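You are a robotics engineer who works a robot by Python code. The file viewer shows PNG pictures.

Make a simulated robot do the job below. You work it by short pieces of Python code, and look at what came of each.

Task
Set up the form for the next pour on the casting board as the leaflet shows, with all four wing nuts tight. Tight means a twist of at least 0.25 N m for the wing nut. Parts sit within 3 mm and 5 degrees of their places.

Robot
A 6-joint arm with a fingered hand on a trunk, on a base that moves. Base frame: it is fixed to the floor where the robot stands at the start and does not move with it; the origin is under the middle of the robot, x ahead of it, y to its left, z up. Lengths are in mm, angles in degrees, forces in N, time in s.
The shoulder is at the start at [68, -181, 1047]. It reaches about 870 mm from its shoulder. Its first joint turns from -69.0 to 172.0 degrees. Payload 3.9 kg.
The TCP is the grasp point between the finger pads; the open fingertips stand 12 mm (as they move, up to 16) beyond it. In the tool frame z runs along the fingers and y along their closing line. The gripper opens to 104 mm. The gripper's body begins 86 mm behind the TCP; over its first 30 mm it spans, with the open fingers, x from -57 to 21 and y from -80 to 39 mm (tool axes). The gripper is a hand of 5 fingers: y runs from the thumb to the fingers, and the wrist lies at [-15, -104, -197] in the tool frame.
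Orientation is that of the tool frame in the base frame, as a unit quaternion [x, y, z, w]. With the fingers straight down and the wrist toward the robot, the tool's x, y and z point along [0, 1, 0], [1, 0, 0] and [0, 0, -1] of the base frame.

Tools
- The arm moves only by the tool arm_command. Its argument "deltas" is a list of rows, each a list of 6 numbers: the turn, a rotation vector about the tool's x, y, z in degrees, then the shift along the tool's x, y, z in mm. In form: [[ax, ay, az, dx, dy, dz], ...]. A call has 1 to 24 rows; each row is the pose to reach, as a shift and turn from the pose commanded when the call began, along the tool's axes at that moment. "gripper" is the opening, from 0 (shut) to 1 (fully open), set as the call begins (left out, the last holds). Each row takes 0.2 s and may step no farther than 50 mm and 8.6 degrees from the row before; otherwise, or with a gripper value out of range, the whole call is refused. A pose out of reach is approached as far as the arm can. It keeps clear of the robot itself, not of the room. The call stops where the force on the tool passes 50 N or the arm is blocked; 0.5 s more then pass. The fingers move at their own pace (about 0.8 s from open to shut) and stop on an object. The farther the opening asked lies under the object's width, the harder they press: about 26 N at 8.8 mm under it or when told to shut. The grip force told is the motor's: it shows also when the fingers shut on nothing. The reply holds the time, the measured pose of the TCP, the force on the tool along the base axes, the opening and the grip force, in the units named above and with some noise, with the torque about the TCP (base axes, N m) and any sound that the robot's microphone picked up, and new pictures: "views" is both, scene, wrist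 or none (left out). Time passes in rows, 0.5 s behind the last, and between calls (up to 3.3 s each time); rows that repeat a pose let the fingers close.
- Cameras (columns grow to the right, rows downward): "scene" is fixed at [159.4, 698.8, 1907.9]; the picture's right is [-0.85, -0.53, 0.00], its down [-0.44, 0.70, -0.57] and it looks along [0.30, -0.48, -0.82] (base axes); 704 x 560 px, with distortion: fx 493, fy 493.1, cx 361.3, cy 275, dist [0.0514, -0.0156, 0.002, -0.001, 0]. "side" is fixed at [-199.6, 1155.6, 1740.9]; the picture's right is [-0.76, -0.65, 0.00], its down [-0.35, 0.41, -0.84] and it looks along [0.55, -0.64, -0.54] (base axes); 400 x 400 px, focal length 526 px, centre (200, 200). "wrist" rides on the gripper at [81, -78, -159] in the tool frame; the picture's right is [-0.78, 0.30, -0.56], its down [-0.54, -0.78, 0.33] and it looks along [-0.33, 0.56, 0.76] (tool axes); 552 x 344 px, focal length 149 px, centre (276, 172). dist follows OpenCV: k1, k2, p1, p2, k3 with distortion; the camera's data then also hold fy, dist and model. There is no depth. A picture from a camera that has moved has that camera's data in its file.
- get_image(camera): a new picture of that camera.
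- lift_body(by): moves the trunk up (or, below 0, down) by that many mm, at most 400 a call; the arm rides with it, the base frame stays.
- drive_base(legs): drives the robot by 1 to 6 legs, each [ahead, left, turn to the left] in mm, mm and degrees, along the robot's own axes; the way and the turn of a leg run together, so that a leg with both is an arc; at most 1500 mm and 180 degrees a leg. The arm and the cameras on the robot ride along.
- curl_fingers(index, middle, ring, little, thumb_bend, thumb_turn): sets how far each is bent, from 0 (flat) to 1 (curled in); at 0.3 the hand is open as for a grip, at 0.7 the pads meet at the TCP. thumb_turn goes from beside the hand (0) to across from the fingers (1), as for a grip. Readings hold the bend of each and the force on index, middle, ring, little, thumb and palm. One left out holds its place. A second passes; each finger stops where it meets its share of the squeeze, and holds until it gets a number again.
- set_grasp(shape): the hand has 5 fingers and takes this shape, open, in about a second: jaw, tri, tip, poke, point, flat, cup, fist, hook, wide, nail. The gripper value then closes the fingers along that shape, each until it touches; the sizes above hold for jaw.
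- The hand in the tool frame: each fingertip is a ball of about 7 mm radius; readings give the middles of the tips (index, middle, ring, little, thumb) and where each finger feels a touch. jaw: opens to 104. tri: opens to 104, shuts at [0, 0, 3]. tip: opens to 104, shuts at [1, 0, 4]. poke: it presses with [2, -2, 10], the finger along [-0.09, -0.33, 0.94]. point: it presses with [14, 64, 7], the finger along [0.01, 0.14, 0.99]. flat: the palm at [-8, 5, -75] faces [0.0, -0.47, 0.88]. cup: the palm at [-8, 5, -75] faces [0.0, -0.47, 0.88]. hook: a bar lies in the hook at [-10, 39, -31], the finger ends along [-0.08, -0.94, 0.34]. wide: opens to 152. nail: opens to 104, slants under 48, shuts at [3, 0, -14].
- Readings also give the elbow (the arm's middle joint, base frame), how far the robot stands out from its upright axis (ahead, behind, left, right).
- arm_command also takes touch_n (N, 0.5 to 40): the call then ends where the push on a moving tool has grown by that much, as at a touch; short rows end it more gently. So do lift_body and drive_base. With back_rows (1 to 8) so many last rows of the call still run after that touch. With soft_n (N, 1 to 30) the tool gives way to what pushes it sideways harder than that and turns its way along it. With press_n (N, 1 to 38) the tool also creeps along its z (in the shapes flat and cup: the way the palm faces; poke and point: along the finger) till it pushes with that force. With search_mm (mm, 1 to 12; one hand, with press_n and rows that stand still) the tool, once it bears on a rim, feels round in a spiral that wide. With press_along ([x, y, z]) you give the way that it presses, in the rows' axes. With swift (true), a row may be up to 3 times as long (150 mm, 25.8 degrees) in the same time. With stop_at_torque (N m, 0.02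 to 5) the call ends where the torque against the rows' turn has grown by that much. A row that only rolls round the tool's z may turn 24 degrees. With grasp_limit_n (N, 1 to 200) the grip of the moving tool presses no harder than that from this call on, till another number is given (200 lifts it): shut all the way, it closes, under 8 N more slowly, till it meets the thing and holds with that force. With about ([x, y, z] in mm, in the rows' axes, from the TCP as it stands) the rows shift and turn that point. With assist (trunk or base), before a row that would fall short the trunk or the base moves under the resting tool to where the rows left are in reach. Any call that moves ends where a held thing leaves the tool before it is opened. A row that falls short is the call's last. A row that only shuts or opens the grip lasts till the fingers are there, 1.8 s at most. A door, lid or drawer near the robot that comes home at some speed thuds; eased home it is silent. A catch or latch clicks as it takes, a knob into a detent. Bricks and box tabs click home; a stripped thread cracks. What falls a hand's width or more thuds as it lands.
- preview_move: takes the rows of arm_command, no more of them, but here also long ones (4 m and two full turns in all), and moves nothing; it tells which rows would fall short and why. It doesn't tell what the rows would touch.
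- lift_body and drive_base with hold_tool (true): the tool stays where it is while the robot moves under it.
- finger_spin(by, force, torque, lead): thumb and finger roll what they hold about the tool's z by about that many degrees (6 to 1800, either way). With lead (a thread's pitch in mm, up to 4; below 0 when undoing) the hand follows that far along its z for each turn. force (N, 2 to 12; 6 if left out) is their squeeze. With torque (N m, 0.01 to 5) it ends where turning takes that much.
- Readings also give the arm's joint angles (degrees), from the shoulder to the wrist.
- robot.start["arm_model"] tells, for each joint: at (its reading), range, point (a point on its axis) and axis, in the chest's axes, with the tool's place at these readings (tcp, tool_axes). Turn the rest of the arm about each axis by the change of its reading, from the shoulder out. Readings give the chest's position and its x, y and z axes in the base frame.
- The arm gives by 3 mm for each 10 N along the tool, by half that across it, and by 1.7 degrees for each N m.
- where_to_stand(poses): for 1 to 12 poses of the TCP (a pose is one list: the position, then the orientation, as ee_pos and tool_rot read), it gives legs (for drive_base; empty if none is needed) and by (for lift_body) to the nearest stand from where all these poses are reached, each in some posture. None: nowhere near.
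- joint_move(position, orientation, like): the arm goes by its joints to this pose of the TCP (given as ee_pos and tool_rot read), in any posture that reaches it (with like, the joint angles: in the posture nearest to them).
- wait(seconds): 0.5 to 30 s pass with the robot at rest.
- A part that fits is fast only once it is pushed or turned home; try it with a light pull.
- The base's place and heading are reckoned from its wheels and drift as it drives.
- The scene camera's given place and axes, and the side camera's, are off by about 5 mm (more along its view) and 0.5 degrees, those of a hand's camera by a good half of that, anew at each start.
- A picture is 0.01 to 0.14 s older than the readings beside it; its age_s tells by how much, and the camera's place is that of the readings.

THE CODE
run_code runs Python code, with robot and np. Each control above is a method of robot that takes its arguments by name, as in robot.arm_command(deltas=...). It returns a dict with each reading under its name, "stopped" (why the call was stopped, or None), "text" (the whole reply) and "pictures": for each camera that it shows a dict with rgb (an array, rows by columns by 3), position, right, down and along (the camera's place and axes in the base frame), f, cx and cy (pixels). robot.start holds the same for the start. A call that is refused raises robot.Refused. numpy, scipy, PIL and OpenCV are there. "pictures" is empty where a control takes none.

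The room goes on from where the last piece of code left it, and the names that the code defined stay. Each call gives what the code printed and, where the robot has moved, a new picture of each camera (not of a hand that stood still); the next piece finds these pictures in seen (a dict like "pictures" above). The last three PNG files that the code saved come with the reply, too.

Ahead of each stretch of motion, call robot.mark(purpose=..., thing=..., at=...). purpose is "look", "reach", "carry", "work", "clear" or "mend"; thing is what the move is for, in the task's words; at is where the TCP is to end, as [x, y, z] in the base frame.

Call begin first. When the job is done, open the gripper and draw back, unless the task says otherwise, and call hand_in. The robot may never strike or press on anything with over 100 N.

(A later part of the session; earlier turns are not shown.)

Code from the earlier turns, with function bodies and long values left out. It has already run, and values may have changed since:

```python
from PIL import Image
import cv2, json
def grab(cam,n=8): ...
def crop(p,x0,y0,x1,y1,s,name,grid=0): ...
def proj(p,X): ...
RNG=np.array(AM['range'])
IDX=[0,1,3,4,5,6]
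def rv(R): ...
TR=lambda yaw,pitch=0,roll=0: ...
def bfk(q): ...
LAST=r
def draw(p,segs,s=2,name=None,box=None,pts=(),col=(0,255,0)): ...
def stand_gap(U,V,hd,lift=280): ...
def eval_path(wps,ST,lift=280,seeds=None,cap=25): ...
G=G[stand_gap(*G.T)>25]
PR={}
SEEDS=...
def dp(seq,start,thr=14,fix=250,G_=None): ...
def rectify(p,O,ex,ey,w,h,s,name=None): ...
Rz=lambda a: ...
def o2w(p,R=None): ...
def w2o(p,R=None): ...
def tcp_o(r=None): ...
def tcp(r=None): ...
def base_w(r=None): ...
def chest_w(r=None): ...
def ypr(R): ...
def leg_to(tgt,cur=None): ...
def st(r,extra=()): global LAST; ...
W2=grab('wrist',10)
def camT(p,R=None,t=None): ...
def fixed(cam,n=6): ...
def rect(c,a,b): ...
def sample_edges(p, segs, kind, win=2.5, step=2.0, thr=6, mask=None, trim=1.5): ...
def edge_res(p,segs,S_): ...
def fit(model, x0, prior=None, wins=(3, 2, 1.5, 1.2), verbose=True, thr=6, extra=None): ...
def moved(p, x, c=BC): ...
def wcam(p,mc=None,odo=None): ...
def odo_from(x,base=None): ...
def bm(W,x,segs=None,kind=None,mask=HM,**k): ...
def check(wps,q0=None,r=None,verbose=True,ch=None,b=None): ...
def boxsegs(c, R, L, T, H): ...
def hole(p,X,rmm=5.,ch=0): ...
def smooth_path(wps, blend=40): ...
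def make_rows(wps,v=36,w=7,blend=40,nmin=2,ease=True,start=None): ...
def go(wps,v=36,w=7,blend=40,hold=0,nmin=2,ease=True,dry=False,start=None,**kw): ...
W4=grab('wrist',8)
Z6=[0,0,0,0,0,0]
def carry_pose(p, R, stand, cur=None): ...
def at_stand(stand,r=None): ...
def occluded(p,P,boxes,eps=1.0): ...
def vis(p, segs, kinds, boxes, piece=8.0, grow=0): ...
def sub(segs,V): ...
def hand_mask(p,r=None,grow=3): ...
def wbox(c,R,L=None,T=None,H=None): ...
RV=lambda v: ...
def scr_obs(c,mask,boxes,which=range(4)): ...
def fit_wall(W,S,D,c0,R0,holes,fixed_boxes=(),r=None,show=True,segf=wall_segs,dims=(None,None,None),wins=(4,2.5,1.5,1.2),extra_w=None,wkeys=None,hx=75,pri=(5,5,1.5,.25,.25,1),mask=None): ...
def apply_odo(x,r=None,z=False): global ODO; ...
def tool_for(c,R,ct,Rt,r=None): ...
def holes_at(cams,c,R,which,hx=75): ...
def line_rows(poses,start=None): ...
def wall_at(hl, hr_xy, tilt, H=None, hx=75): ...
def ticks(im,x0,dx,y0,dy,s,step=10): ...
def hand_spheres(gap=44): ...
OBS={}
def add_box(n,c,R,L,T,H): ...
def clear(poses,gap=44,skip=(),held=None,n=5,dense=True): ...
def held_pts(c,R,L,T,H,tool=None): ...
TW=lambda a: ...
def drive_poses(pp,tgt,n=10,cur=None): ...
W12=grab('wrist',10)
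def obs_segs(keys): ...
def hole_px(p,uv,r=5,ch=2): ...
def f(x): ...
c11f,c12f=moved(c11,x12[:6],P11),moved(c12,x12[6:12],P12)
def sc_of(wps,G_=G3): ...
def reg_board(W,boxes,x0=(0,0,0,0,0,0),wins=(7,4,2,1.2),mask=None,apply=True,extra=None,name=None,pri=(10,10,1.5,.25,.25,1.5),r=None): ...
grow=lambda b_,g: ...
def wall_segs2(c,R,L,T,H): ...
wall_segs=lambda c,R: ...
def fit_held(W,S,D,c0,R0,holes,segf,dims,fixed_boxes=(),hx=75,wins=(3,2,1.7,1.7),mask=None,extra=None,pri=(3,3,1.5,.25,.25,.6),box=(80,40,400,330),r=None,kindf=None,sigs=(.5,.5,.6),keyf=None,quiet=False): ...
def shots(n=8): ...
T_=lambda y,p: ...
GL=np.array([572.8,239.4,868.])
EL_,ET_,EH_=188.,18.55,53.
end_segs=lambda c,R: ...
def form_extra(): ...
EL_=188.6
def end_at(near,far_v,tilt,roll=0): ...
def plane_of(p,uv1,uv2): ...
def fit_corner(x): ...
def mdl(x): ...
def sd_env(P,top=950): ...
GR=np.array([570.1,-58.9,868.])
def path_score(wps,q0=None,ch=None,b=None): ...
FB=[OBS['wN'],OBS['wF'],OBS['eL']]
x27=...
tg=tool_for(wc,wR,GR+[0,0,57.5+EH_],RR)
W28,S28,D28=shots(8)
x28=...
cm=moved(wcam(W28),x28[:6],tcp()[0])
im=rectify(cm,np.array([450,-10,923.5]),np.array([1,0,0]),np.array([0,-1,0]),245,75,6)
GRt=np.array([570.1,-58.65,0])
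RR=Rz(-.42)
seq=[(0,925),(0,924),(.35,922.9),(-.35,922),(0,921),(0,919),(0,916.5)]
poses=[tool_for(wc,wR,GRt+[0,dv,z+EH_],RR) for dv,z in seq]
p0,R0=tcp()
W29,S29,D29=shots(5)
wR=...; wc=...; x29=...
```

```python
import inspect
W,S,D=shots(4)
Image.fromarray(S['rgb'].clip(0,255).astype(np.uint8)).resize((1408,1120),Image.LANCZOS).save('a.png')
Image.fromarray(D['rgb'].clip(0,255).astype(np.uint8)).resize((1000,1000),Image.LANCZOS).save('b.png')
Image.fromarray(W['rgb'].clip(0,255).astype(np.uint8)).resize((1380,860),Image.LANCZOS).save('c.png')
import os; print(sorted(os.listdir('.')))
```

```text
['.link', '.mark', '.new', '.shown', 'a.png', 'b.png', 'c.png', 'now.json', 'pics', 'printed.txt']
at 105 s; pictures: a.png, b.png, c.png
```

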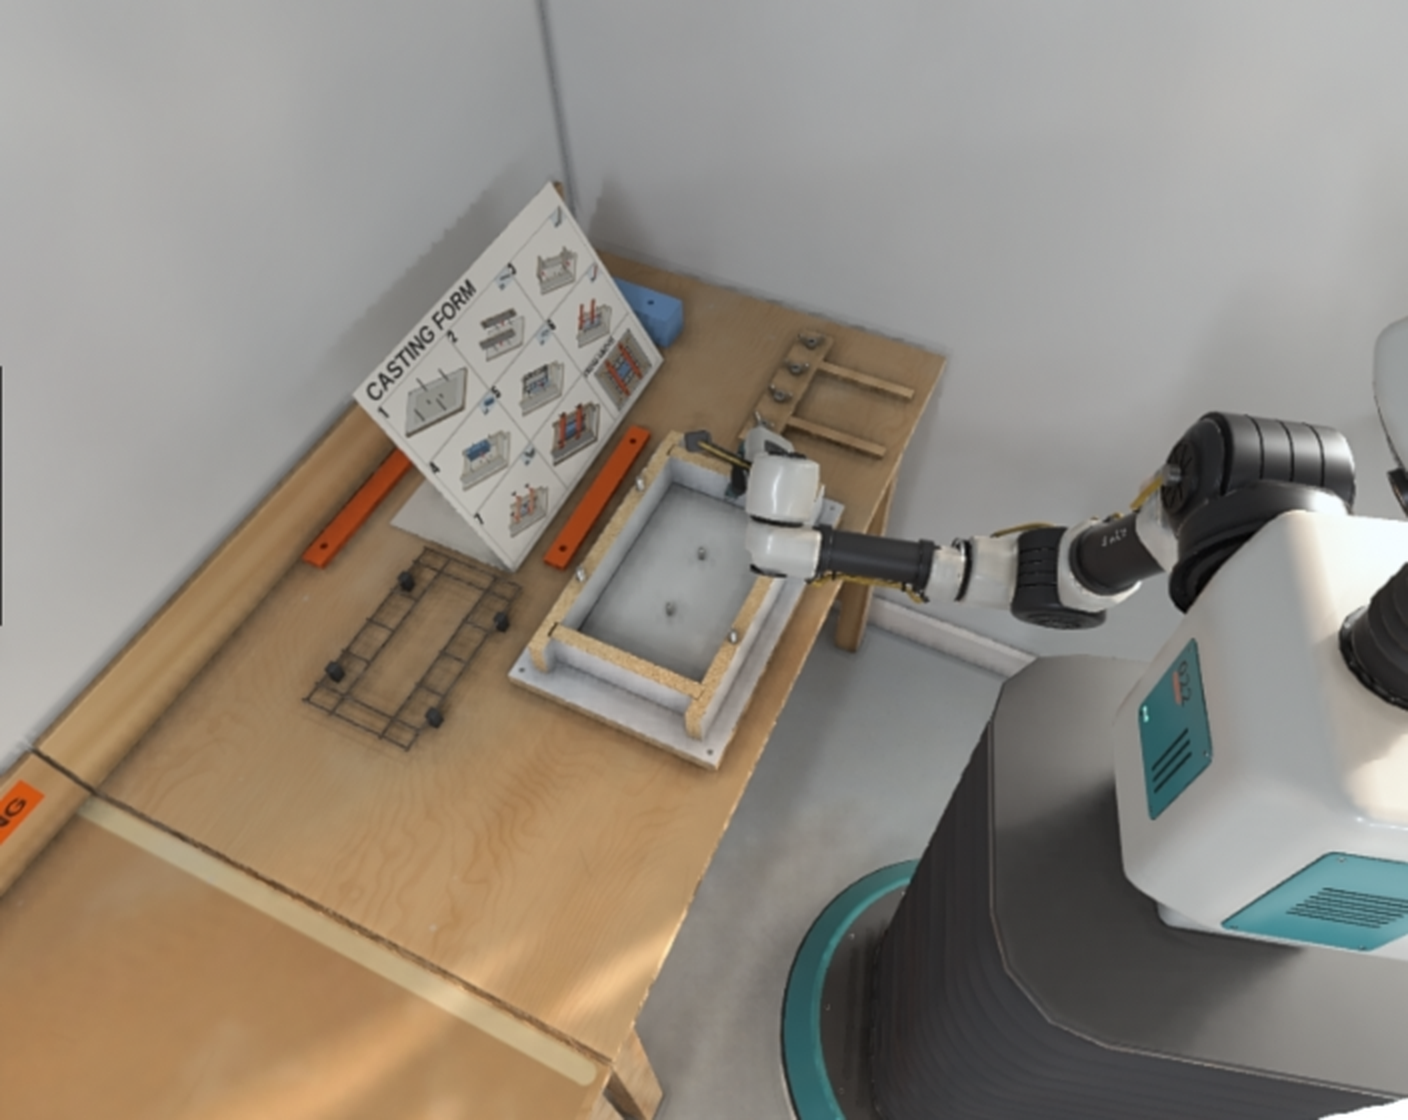

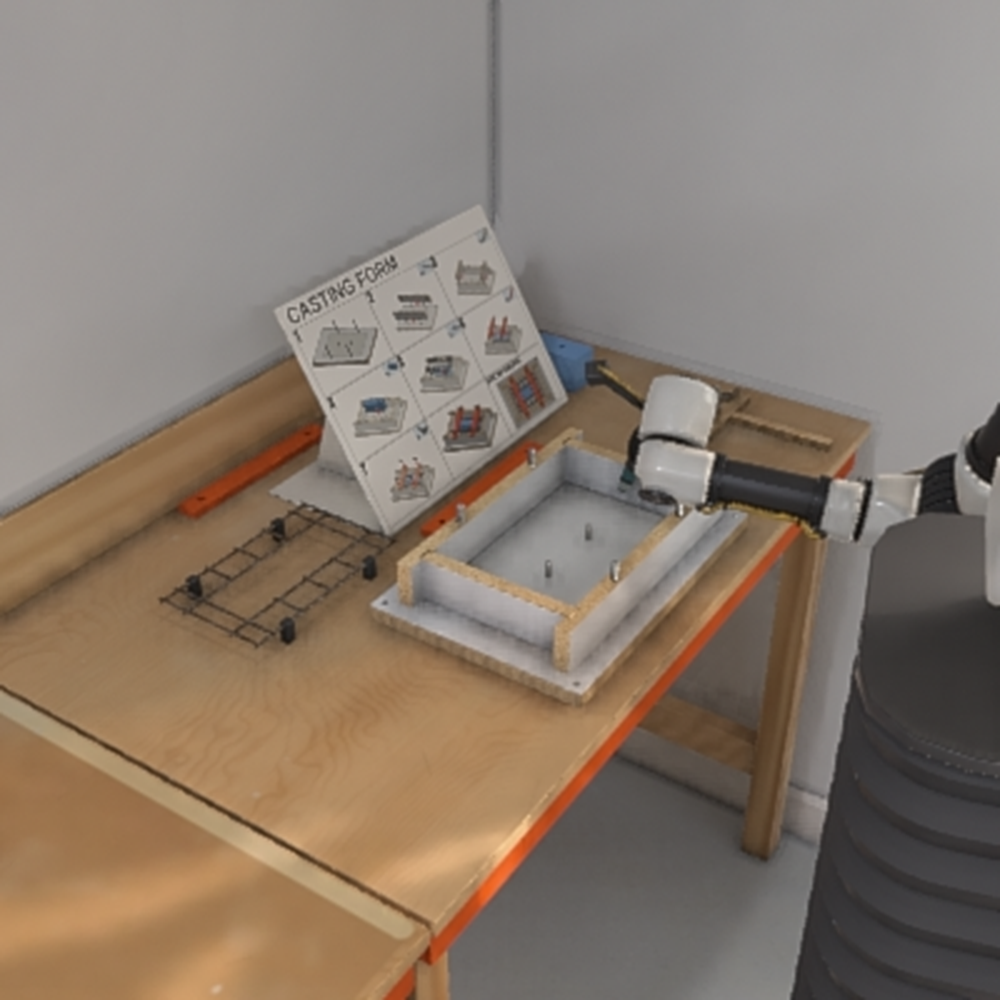

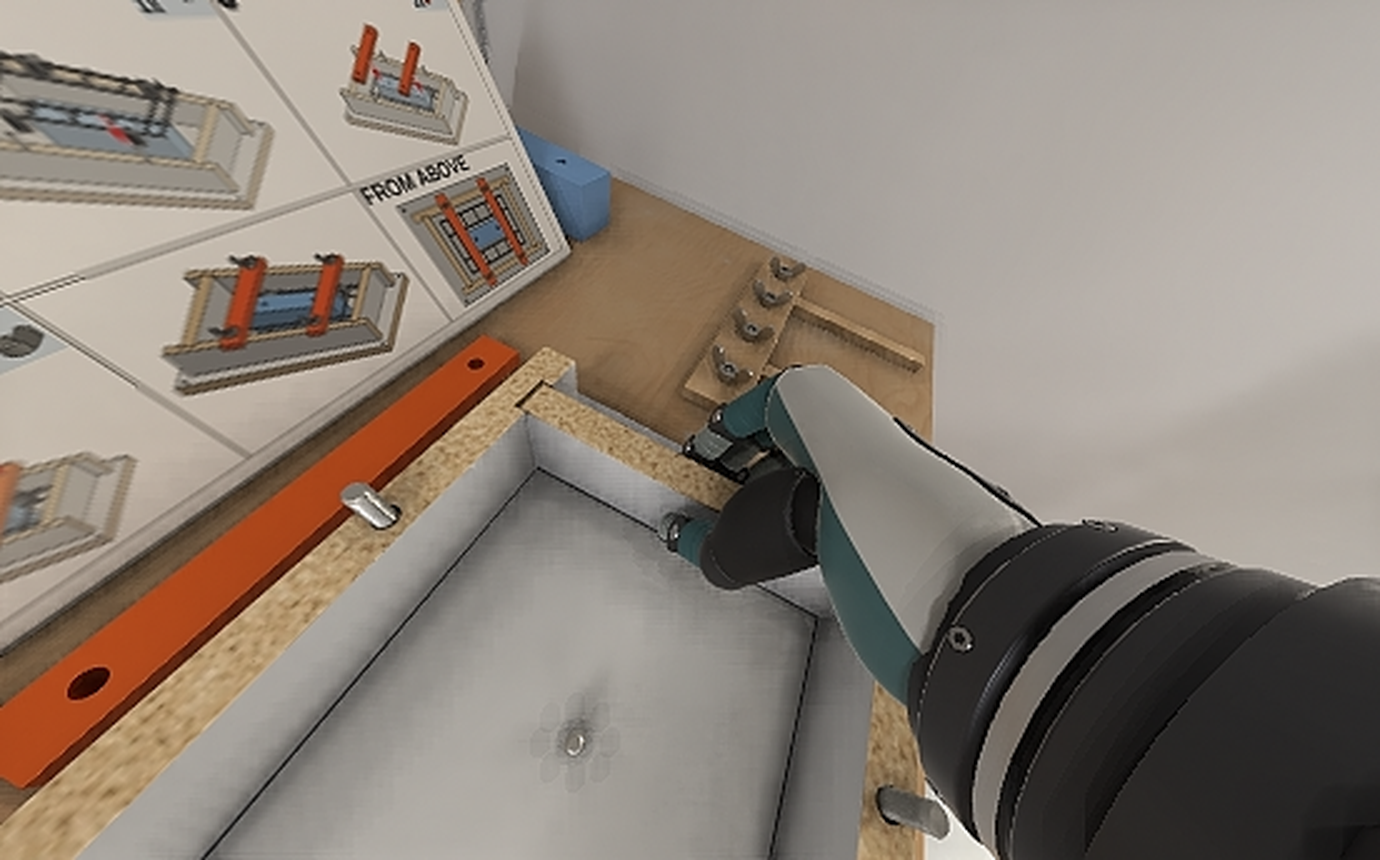

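```python
add_box('eR',GR+[0,0,53.5],RR,188,18.5,53.5); print(OBS['eR'],GR,GL,len(FB))
print(SEEDS, G.min(0),G.max(0),len(G), IDX, RNG)
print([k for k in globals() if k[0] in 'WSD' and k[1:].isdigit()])
for pitch in (25,35,45):
  for Ug in (820,835,850,865):
    R=TR(-91.75,pitch)@TW(-6); p=np.array([Ug,-317.5,889.])
    print(pitch,Ug,end=''); clear([(p,R)],gap=66,skip=('blue',),n=3,dense=False)
for pitch in (-15,-25,-35):
  for Ug in (835,850,865):
    R=TR(88.25,pitch)@TW(-6); p=np.array([Ug,-317.5,889.])
    print(pitch,Ug,end=''); clear([(p,R)],gap=66,skip=('blue',),n=3,dense=False)
```

```text
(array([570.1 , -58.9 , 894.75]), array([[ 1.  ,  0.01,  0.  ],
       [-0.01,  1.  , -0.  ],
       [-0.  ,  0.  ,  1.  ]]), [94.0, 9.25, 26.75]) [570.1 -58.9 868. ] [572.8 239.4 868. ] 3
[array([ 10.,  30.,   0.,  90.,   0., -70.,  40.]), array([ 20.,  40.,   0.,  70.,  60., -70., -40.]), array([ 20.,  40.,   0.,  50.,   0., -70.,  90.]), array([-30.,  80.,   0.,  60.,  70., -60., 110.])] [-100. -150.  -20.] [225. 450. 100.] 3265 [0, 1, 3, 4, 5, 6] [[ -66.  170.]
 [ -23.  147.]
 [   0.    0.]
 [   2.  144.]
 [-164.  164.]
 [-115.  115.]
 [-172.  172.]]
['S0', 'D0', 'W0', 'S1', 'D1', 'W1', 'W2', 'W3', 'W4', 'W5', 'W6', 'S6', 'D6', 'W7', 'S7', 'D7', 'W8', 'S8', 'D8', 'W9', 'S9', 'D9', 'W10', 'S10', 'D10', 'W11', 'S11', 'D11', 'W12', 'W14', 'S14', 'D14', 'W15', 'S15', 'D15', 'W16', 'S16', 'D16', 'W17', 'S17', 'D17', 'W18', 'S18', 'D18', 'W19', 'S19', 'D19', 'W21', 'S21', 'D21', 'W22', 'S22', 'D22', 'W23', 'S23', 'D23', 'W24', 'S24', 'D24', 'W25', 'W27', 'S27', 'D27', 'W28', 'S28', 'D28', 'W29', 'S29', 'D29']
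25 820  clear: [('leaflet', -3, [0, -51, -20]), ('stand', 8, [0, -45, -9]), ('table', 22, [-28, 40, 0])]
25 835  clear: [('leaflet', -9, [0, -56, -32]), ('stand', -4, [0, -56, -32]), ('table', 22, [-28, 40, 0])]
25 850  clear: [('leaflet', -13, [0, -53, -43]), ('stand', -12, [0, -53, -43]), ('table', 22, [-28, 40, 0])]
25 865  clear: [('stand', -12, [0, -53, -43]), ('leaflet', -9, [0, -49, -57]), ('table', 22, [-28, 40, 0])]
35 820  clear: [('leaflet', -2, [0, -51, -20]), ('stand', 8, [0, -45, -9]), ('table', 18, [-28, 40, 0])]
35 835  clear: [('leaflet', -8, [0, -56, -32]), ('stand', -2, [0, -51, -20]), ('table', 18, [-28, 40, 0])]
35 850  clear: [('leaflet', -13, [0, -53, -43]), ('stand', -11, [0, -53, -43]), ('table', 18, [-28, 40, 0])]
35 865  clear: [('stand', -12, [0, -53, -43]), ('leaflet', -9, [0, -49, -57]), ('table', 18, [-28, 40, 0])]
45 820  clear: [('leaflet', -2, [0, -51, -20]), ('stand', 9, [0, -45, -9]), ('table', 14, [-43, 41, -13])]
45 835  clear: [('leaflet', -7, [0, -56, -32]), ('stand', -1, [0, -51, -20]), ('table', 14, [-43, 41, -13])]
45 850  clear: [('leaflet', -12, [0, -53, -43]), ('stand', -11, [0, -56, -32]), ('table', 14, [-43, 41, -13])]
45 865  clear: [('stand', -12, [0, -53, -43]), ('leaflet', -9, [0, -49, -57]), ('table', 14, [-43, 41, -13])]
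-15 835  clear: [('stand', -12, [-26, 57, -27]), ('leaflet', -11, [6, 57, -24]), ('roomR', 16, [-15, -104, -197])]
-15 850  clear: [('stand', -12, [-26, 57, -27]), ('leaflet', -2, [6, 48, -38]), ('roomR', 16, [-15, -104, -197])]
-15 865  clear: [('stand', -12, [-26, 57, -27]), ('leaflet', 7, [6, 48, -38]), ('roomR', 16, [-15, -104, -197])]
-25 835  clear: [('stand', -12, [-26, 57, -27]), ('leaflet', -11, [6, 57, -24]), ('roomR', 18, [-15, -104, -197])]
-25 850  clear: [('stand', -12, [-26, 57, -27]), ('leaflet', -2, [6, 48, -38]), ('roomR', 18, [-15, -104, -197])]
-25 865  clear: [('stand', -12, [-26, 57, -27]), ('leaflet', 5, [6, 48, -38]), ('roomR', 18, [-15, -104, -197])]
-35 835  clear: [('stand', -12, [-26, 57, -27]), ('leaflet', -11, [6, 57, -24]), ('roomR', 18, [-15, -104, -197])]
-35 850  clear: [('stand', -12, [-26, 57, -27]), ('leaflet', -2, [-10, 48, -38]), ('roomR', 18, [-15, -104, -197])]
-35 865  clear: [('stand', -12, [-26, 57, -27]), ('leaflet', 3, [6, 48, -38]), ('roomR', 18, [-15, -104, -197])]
at 105 s; pictures: none, as the robot has not moved
```

```python
draw(c12f,obs_segs(['blue','stand','leaflet']),2.6,'a.png')
crop(W12,0,0,552,344,2.6,'b.png')
draw(c11f,obs_segs(['blue','stand','leaflet']),5,'c.png',(60,60,330,260)); print(c12f['position'],c12f['along'])
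```

```text
[ 845.53 -316.34 1155.03] [-0.15 -0.57 -0.81]
at 105 s; pictures: a.png, b.png, c.png
```

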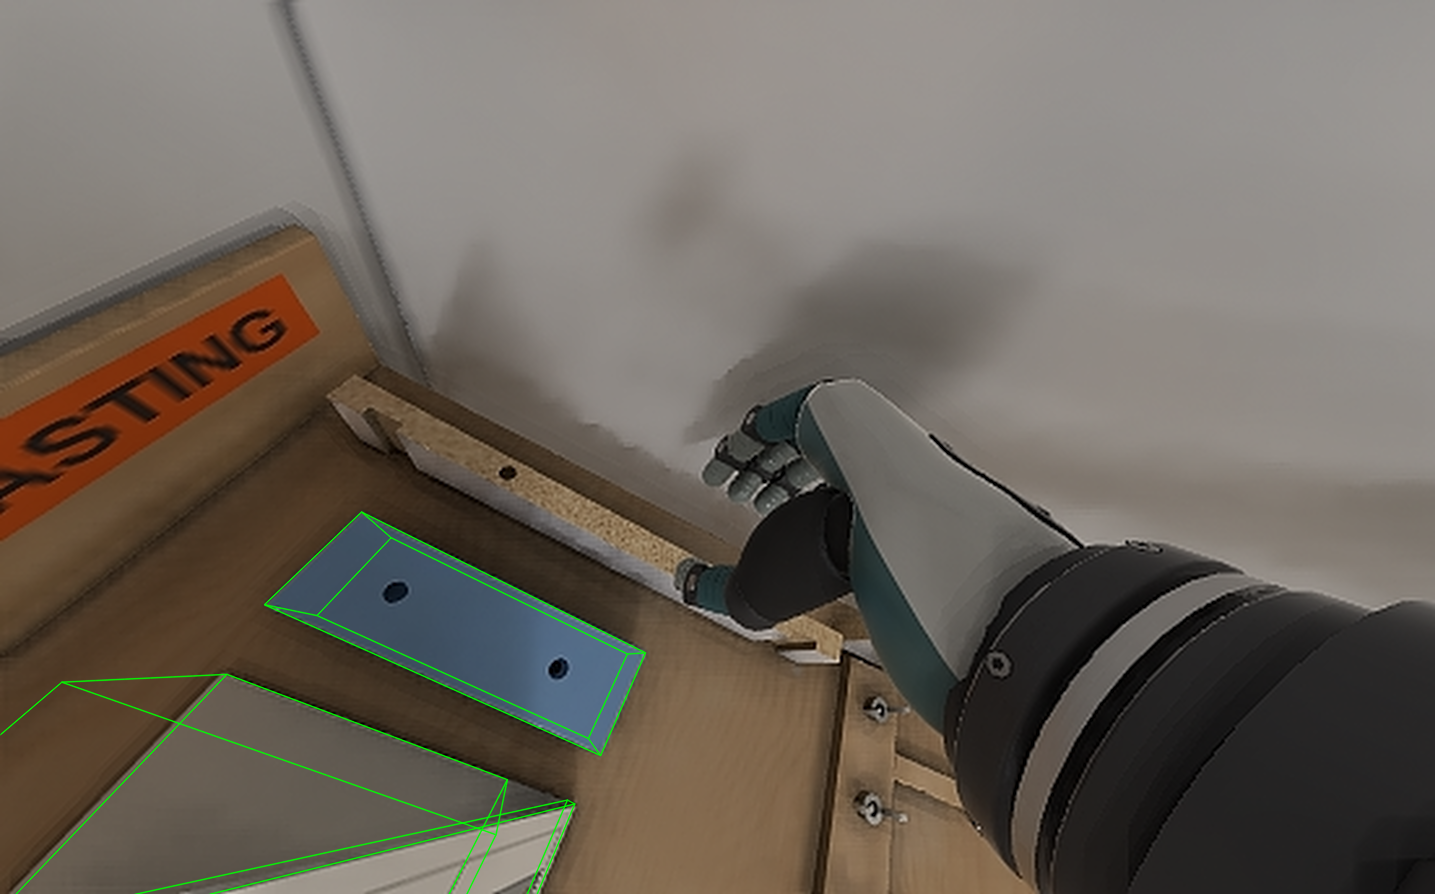

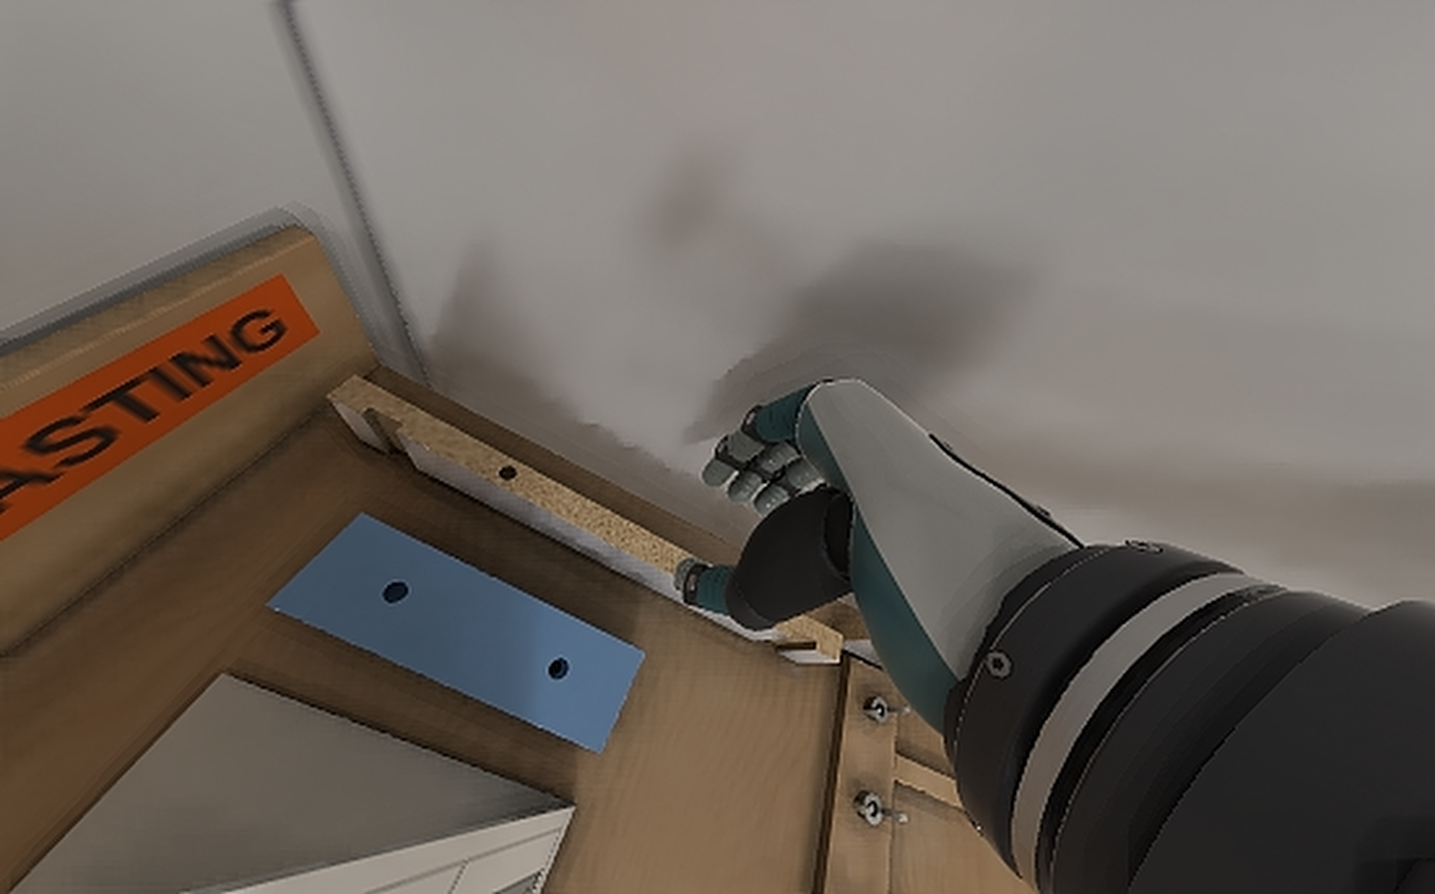

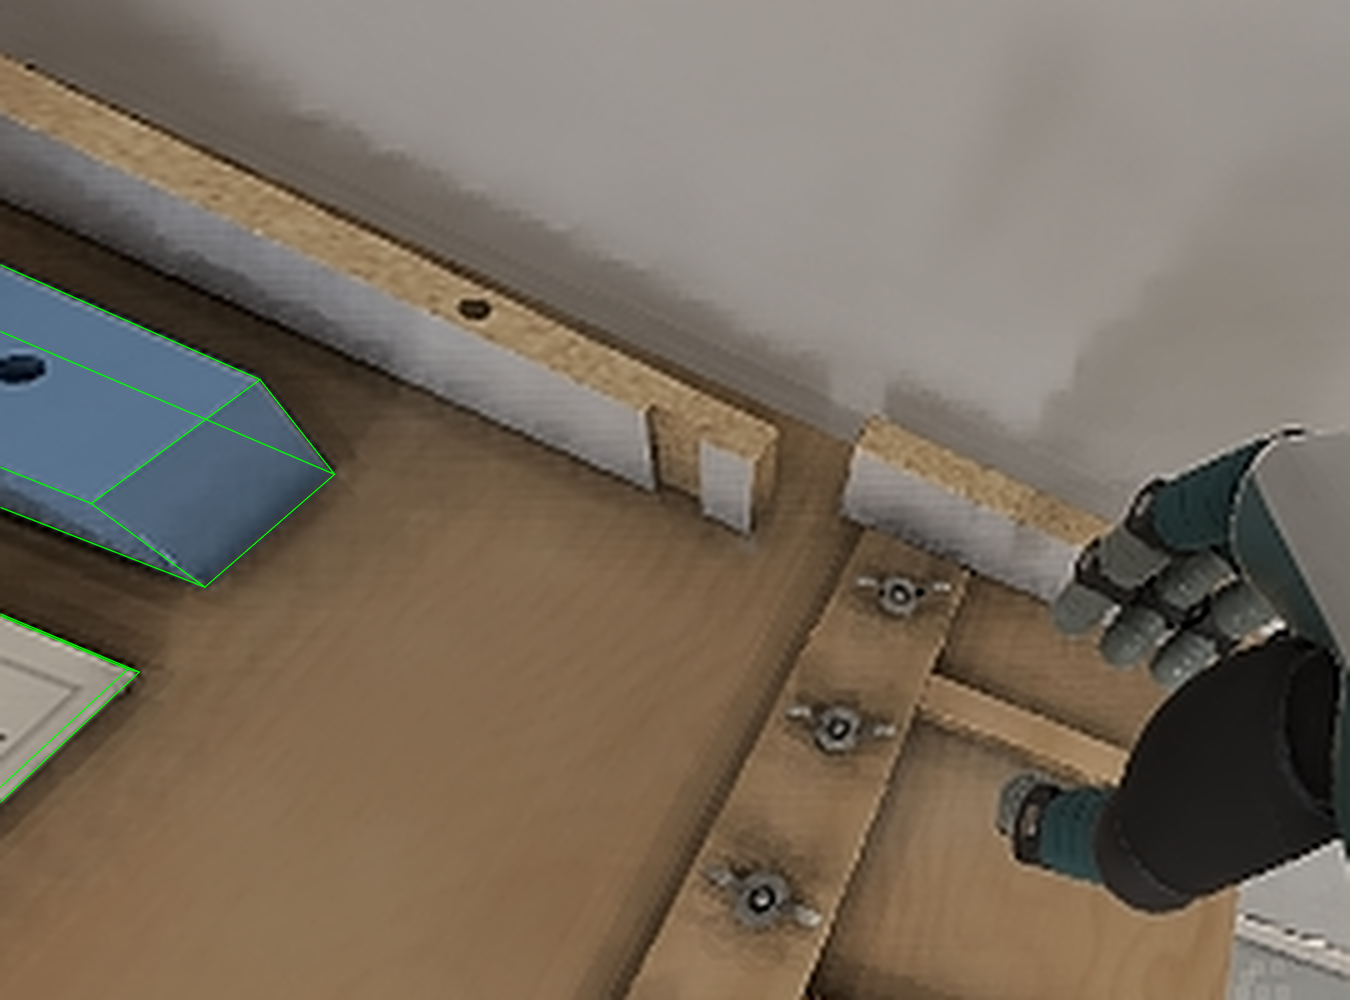

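```python
def tool_cam(W):
    # wrist camera in the tool frame (with my mount correction)
    P,R=tcp(); cw=wcam(grab('wrist',1)); q=camT(cw,R.T,-R.T@P); q=dict(q); q['rgb']=W['rgb']; q['f32']=W['f32']; return q
ims=[]
for W_,g in ((W2,103.7),(W4,41.9)):
    tc=tool_cam(W_); im=rectify(tc,np.array([0,-100,-110.]),np.array([0,1,0.]),np.array([0,0,1.]),180,140,4)
    im=ticks(im,-100,1,-110,1,4); ims.append(im)
Image.fromarray(np.hstack(ims)).save('a.png'); print(tc['position'],tc['along'])
ims=[]
for W_,g in ((W2,103.7),(W4,41.9)):
    tc=tool_cam(W_); x0,y0,s=200,110,4.5; im=crop(tc,x0,y0,x0+170,y0+190,s,None).copy(); C,rad=hand_spheres(g)
    for c,r_ in zip(C[:40],rad[:40]):
        d_=(c-tc['position']); e1=np.cross(d_,[1,0,0]); e1/=np.linalg.norm(e1); e2=np.cross(d_,e1); e2/=np.linalg.norm(e2)
        uv=proj(tc,[c+r_*(np.cos(a)*e1+np.sin(a)*e2) for a in np.linspace(0,2*np.pi,24)]); cv2.polylines(im,[((uv-[x0,y0]+.5)*s).astype(np.int32)],True,(0,255,0),1)
    ims.append(im)
Image.fromarray(np.hstack(ims)).save('b.png')
```

```text
[  82.22  -77.37 -160.98] [-0.33  0.55  0.76]
at 105 s; pictures: a.png, b.png
```

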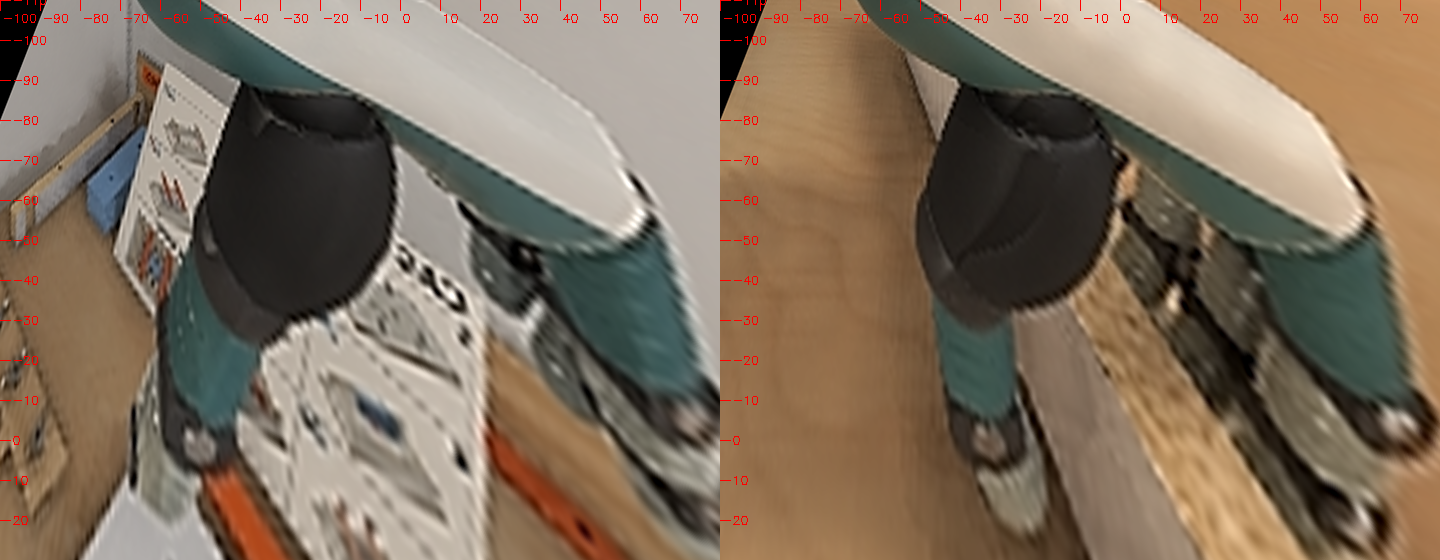

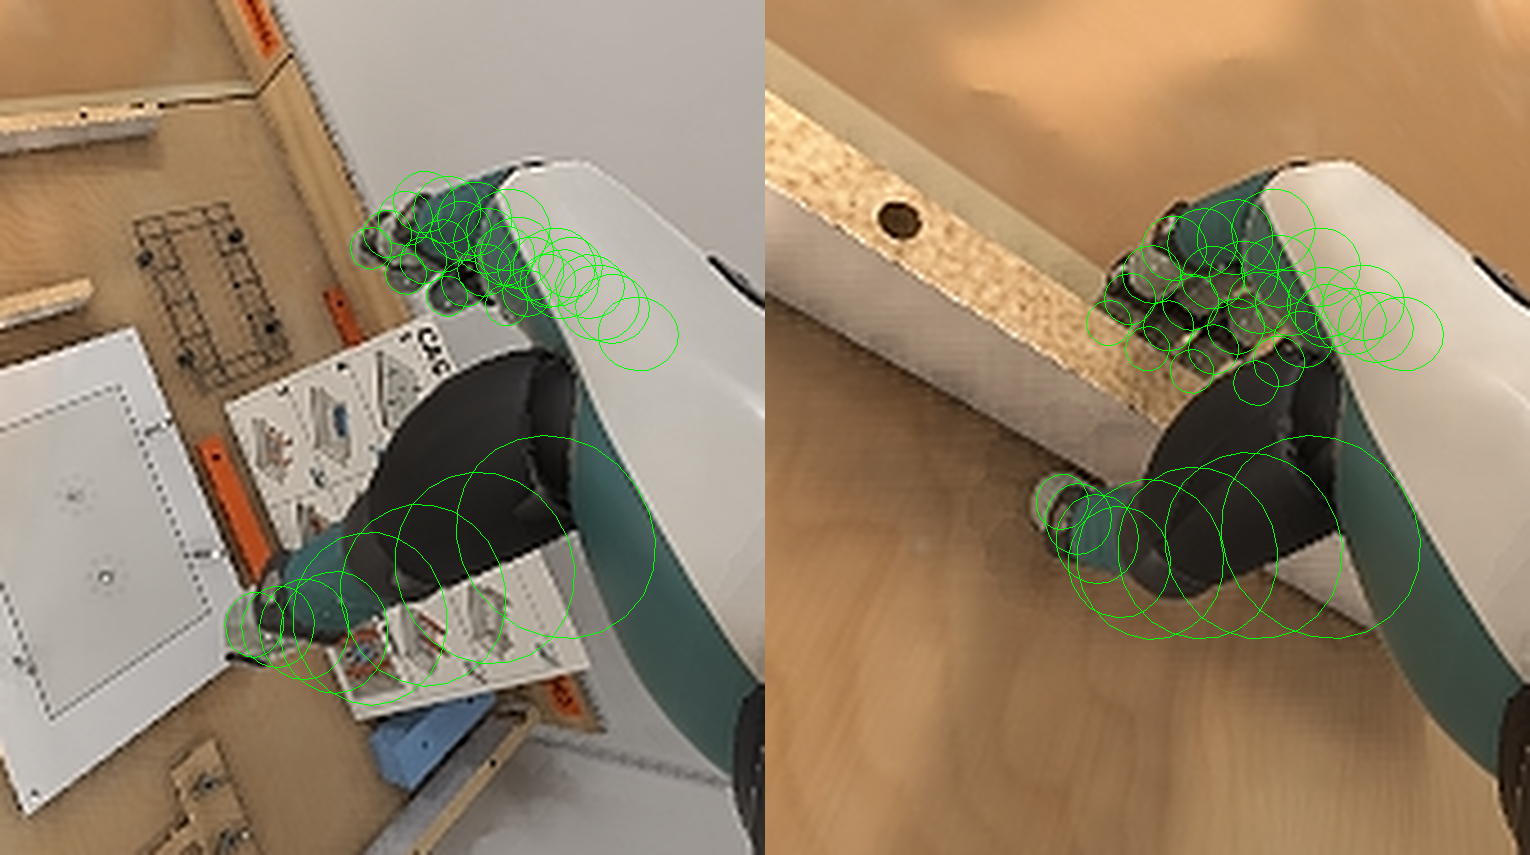

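```python
def hand_spheres(gap=44):
    g=gap/2+7.5; sp=[]
    for t in([5,g,3.5],[-11,g,3.6],[-27.5,g,.4],[-43,g+1,-13]):
        t=np.array(t,float); k1=np.array([t[0]+1,min(max(g+17,34),64),t[2]-27]); k2=np.array([t[0]+1,34,-66])
        for a_,b_ in((t,k1),(k1,k2)): sp+=[(a_+(b_-a_)*u,7+2.5*u if a_ is t else 9.5) for u in np.linspace(0,1,4)]
    t=np.array([0,-g,3.]); k0=np.array([0,-np.interp(g,[8,28.5,59.5],[25,35,52]),-18]); k1=np.array([3,-np.interp(g,[8,28.5,59.5],[41,41.5,44]),-52]); k2=np.array([5,-27,-95])
    sp+=[(t+(k0-t)*u,7.5+1.5*u) for u in np.linspace(0,1,3)]+[(k0+(k1-k0)*u,9+3*u) for u in np.linspace(.25,1,4)]+[(k1+(k2-k1)*u,12+8*u) for u in np.linspace(.25,1,4)]
    for xx in(-41,-17,6): sp+=[(np.array([xx,22,-76])+np.array([0,-62,-48])*u,17+4*u) for u in np.linspace(0,1,5)]
    sp+=[(np.array([-15,-55,-132.]),36),(np.array([-15,-75,-160.]),40),(np.array([-15,-104,-197.]),52),(np.array([84,-83,-166.]),22),(np.array([50,-78,-162.]),10)]
    return np.array([s_[0] for s_ in sp]),np.array([s_[1] for s_ in sp])
for pitch in (25,30,35,40):
  for Ug in (850,860,870):
    R=TR(-91.75,pitch)@TW(-5); p=np.array([Ug,-319.5,889.])
    print(pitch,Ug,end=''); clear([(p,R)],gap=66,n=4,dense=False)
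GB=np.array([[u,v,h] for u in range(-100,241,20) for v in range(-200,321,20) for h in range(-20,91,5)],float); GB=GB[stand_gap(*GB.T)>25]; print(len(GB))
import time
for pitch in (30,40):
    t0=time.time(); R=TR(-91.75,pitch)@TW(-5); p=np.array([860,-319.5,889.])
    PR['bp%d'%pitch]=eval_path([(p+[-110,0,60],R),(p,R),(p+[-10,0,25],R)],GB); 
    R2=TR(0,pitch)@TW(-5); p2=np.array([572.2,74,907.])
    PR['bq%d'%pitch]=eval_path([(p2+[0,0,75],R2),(p2,R2)],GB)
    a=PR['bp%d'%pitch][0].max(1); b=PR['bq%d'%pitch][0].max(1); m=np.minimum(a,b); print(pitch,time.time()-t0,(a>10).sum(),(b>10).sum(),(m>5).sum())
    for i in np.argsort(-m)[:6]: print('  both',GB[i],a[i].round(0),b[i].round(0))
    d=np.hypot(GB[:,0]-22,GB[:,1]-280)+5*np.abs(GB[:,2]-16.5); 
    for i in sorted(np.where(a>12)[0],key=lambda i:d[i])[:6]: print('  pick',GB[i],a[i].round(0),b[i].round(0),PR['bp%d'%pitch][2][i,PR['bp%d'%pitch][0][i].argmax(),IDX].round(0))
```

```text
25 850  clear: [('leaflet', 2, [3, -42, -52]), ('stand', 3, [3, -42, -52]), ('blue', 6, [0, -42, -18]), ('table', 22, [-28, 40, 0])]
25 860  clear: [('leaflet', 2, [3, -42, -52]), ('stand', 3, [3, -42, -52]), ('blue', 6, [0, -42, -18]), ('table', 22, [-28, 40, 0])]
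25 870  clear: [('stand', 3, [3, -42, -52]), ('leaflet', 4, [4, -39, -63]), ('blue', 6, [0, -42, -18]), ('table', 22, [-28, 40, 0])]
30 850  clear: [('leaflet', 3, [3, -42, -52]), ('stand', 3, [3, -42, -52]), ('blue', 6, [0, -42, -18]), ('table', 20, [-28, 40, 0])]
30 860  clear: [('leaflet', 2, [3, -42, -52]), ('stand', 3, [3, -42, -52]), ('blue', 6, [0, -42, -18]), ('table', 20, [-28, 40, 0])]
30 870  clear: [('stand', 3, [3, -42, -52]), ('leaflet', 4, [4, -39, -63]), ('blue', 6, [0, -42, -18]), ('table', 20, [-28, 40, 0])]
35 850  clear: [('leaflet', 3, [2, -42, -44]), ('stand', 4, [3, -42, -52]), ('blue', 6, [0, -42, -18]), ('table', 18, [-28, 40, 0])]
35 860  clear: [('leaflet', 2, [3, -42, -52]), ('stand', 3, [3, -42, -52]), ('blue', 6, [0, -42, -18]), ('table', 18, [-28, 40, 0])]
35 870  clear: [('stand', 3, [3, -42, -52]), ('leaflet', 3, [3, -42, -52]), ('blue', 6, [0, -42, -18]), ('table', 18, [-28, 40, 0])]
40 850  clear: [('leaflet', 3, [2, -42, -44]), ('stand', 4, [2, -42, -44]), ('blue', 6, [0, -42, -18]), ('table', 16, [-28, 40, 0])]
40 860  clear: [('leaflet', 2, [3, -42, -52]), ('stand', 3, [3, -42, -52]), ('blue', 5, [-41, 22, -76]), ('table', 16, [-28, 40, 0])]
40 870  clear: [('blue', 2, [-41, 22, -76]), ('leaflet', 3, [3, -42, -52]), ('stand', 3, [3, -42, -52]), ('table', 16, [-28, 40, 0])]
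8645
30 2.8312971591949463 359 1670 46
  both [80.  0. 40.] 18.0 16.0
  both [80. 20. 40.] 15.0 15.0
  both [ 60. -40.  45.] 13.0 20.0
  both [ 80. -40.  45.] 14.0 13.0
  both [100.  40.  35.] 19.0 13.0
  both [80. 40. 40.] 12.0 14.0
  pick [180. 200.  20.] 14.0 8.0 [ 24.  39.  45. -10. -51. 111.]
  pick [200. 240.  20.] 14.0 -99.0 [ 20.  43.  45.  -4. -48. 110.]
  pick [200. 200.  15.] 19.0 4.0 [ 26.  34.  47. -13. -52. 108.]
  pick [180. 180.  20.] 20.0 5.0 [ 23.  38.  49. -11. -54. 112.]
  pick [200. 220.  20.] 21.0 -99.0 [ 18.  42.  50.  -5. -52. 112.]
  pick [180. 160.  15.] 16.0 6.0 [ 30.  30.  45. -19. -54. 110.]
40 2.674806833267212 274 1867 108
  both [140. 160.  25.] 12.0 13.0
  both [120. 100.  25.] 12.0 13.0
  both [100.  60.  30.] 12.0 15.0
  both [120. 120.  30.] 12.0 13.0
  both [120.  80.  25.] 12.0 13.0
  both [80. 20. 35.] 12.0 18.0
  pick [180. 220.  20.] 12.0 -99.0 [ 19.  41.  44. -14. -40. 125.]
  pick [180. 180.  15.] 12.0 9.0 [ 25.  32.  46. -22. -44. 122.]
  pick [180. 200.  20.] 12.0 -99.0 [ 17.  39.  49. -15. -43. 126.]
  pick [200. 220.  15.] 12.0 9.0 [ 21.  36.  47. -17. -41. 121.]
  pick [160. 160.  20.] 12.0 10.0 [ 22.  35.  47. -21. -46. 126.]
  pick [200. 200.  15.] 12.0 8.0 [ 19.  35.  51. -18. -44. 122.]
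at 105 s; pictures: none, as the robot has not moved
```

```python
GF=np.array([[u,v,h] for u in range(60,191,10) for v in range(0,201,10) for h in np.arange(15,46,2.5)],float); GF=GF[stand_gap(*GF.T)>25]; print(len(GF))
for pitch in (32,35,38):
    R=TR(-91.75,pitch)@TW(-5); p=np.array([858,-319.5,889.]); R2=TR(0,pitch)@TW(-5); p2=np.array([572.2,72,907.])
    wp=[(p+[-100,0,65],R),(p,R),(p+[-10,0,15],R),(p+[-150,0,75],R),(np.array([640,-120,985.]),TR(-55,pitch)@TW(-5)),(p2+[0,0,75],R2),(p2,R2)]
    o=eval_path(wp,GF); m=o[0].max(1); d=np.hypot(GF[:,0]-22,GF[:,1]-280)+5*np.abs(GF[:,2]-16.5); print(pitch)
    for i in np.argsort(-(m-d/100))[:6]: j=o[0][i].argmax(); print('  ',GF[i],m[i].round(1),o[1][i,j,IDX].round(0),o[2][i,j,IDX].round(0),stand_gap(*GF[i][:,None]).round(0))
```

```text
3822
32
   [90. 30. 35.] 14.0 [ -8.  51.  87.   2. -81. 139.] [-14.  12. 118.  10. -54.  47.] [131.]
   [100.   50.   32.5] 13.3 [ -7.  50.  87.   1. -79. 137.] [-15.  12. 119.  12. -54.  45.] [123.]
   [100.   40.   32.5] 13.0 [ -6.  49.  87.  -1. -81. 136.] [-14.  10. 119.  11. -55.  43.] [123.]
   [110.  60.  30.] 12.4 [ -5.  48.  87.  -2. -79. 134.] [-16.  11. 120.  13. -55.  41.] [114.]
   [110.  70.  30.] 12.1 [ -6.  50.  86.  -0. -78. 134.] [-17.  13. 121.  14. -53.  43.] [114.]
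   [90. 20. 35.] 12.3 [ -6.  49.  87.  -0. -82. 138.] [-13.  10. 117.   8. -55.  46.] [131.]
35
   [90. 20. 35.] 15.2 [ -8.  49.  88.  -2. -80. 141.] [-14.  11. 117.  11. -51.  47.] [131.]
   [100.  50.  30.] 14.4 [ -2.  45.  85.  -6. -77. 134.] [-14.  11. 118.  16. -52.  41.] [124.]
   [90.  30.  32.5] 14.1 [ -3.  46.  85.  -6. -79. 136.] [-13.  10. 116.  13. -52.  44.] [133.]
   [100.   40.   32.5] 14.0 [ -7.  49.  88.  -3. -79. 139.] [-15.  12. 118.  13. -51.  45.] [123.]
   [110.   70.   27.5] 13.3 [ -2.  44.  85.  -7. -75. 132.] [-15.  12. 119.  18. -52.  39.] [116.]
   [100.   50.   32.5] 13.6 [ -9.  50.  87.  -2. -77. 140.] [-17.  14. 119.  15. -50.  46.] [123.]
38
   [100.  50.  30.] 14.8 [ -4.  45.  85.  -8. -75. 138.] [-15.  13. 118.  19. -49.  42.] [124.]
   [100.  60.  30.] 14.7 [ -5.  47.  85.  -7. -74. 139.] [-16.  15. 118.  20. -48.  44.] [124.]
   [90.  40.  32.5] 14.8 [ -6.  47.  85.  -7. -76. 141.] [-15.  14. 117.  17. -47.  46.] [133.]
   [90.  30.  32.5] 14.8 [ -5.  46.  86.  -8. -77. 140.] [-14.  12. 116.  16. -49.  45.] [133.]
   [100.   30.   32.5] 14.7 [ -7.  47.  88.  -7. -78. 142.] [-15.  11. 117.  15. -49.  45.] [123.]
   [80. 10. 35.] 14.8 [ -5.  46.  86.  -7. -78. 142.] [-12.  12. 115.  14. -48.  48.] [141.]
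at 105 s; pictures: none, as the robot has not moved
```

```python
STB=(100,50,30); Rb_=TR(-91.75,35)@TW(-5); pb_=np.array([858,-319.5,889.]); pre=(pb_+[-100,0,65],Rb_)
pp=carry_pose(*pre,STB); print(pp[0],ypr(pp[1]),leg_to(STB))
p0,R0=tcp(); wps=[(p0+[0,0,65],R0),(p0*.5+pp[0]*.5+[0,0,45],pp[1]),pp]
rows,poses=make_rows(wps,36,7,40,2,True,None); print(len(rows)); check([tcp()]+poses); clear([tcp()]+poses[1:],gap=66)
dpz=drive_poses(pp,STB); clear(dpz,gap=66); print([np.round(p) for p,R in dpz])
print(robot.preview_move(deltas=rows)['text'][:300])
```

```text
[ 576.19 -233.01  954.  ] [-99.13  34.85  -3.49] [-19.470055250830306, -242.18937211754897, 13.47688184807383]
9
  check: joint margin 25, self 73 mm, room 54 mm, |q6| 78 end q [ -4.  46.  87.  -6. -78. 135.]
  clear: [('board', 14, [-28, 40, 0]), ('eR', 20, [-41, 22, -76]), ('wN', 25, [-41, 22, -76]), ('table', 32, [-28, 40, 0]), ('rodNR', 35, [-15, -55, -132])]
  least gap of the base 124
  clear: [('nuts', 48, [-28, 40, 0]), ('blue', 51, [0, -40, 3]), ('stand', 63, [0, -40, 3]), ('leaflet', 65, [0, -40, 3]), ('table', 83, [-28, 40, 0])]
[array([ 576., -233.,  954.]), array([ 595., -245.,  954.]), array([ 615., -256.,  954.]), array([ 635., -267.,  954.]), array([ 655., -277.,  954.]), array([ 675., -286.,  954.]), array([ 695., -295.,  954.]), array([ 716., -304.,  954.]), array([ 737., -312.,  954.]), array([ 758., -320.,  954.])]
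every row is in reach
fingertips at the last pose, as now bent (base frame): [[607.0, -178.0, 955.0], [593.0, -176.0, 946.0], [578.0, -173.0, 940.0], [558.0, -170.0, 941.0], [604.0, -149.0, 951.0]]
at 105 s; pictures: scene, wrist, side
```

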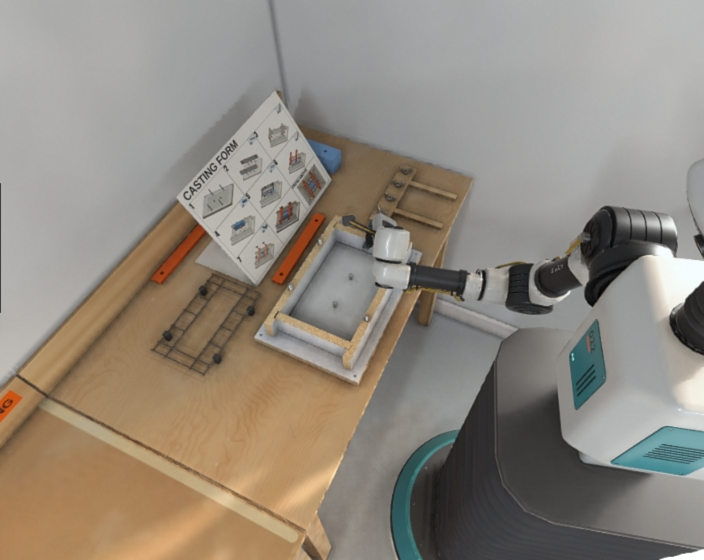

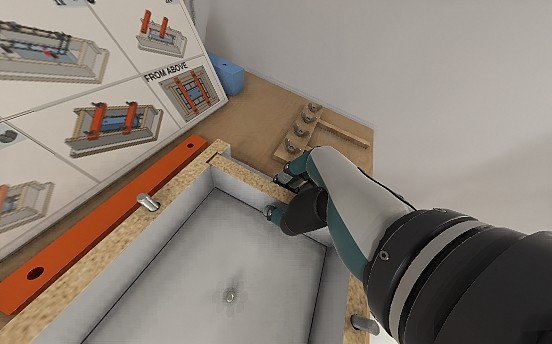

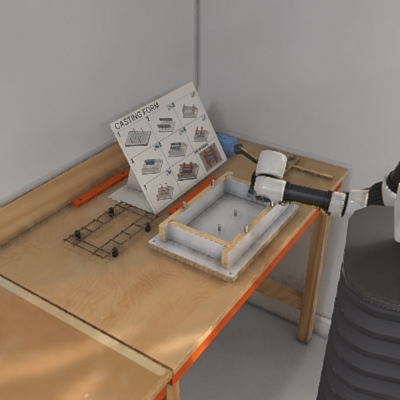

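```python
robot.mark(purpose='clear',thing='right end wall',at=w2o(pp[0]).tolist())
st(robot.arm_command(deltas=[Z6]*2+rows,gripper=0.635))
W30,S30,D30=shots(3)
if LAST['stopped'] is None:
    robot.mark(purpose='reach',thing='blue block',at=w2o(pre[0]).tolist())
    st(robot.drive_base(legs=[leg_to(STB)]))
W31,S31,D31=shots(6); r31=LAST
draw(wcam(W31),obs_segs(['blue','leaflet','bar1','board','wF']),2.6,'a.png')
```

```text
stop: None | t 109.2 | tcp [ 577.3 -234.   954.7] ypr [-98.94  34.89  -3.62] | F [0.6, 0.5, 0.6] M [-0.01, -0.01, 0.02] | gap 66.5 grip 0.0 [0.0, 0.0, 0.0, 0.0, 0.0, 0.0] | q [-4.0, 45.7, 0.0, 87.5, -6.2, -78.5, 135.3] | base [ 22.4 279.7  16.5]
    joints allow a turn about the tool's z of : [60.0, -90.0]
stop: None | t 111.7 | tcp [ 755.7 -313.3  955.9] ypr [-85.17  35.09  -3.78] | F [0.2, 0.2, -0.6] M [0.02, 0.03, 0.01] | gap 66.5 grip 0.1 [0.1, 0.0, 0.1, 0.0, 0.1, 0.0] | q [-4.0, 45.6, 0.0, 87.7, -6.4, -78.7, 135.2] | base [99.  53.4 30. ]
at 112 s; pictures: scene, wrist, side, a.png
```

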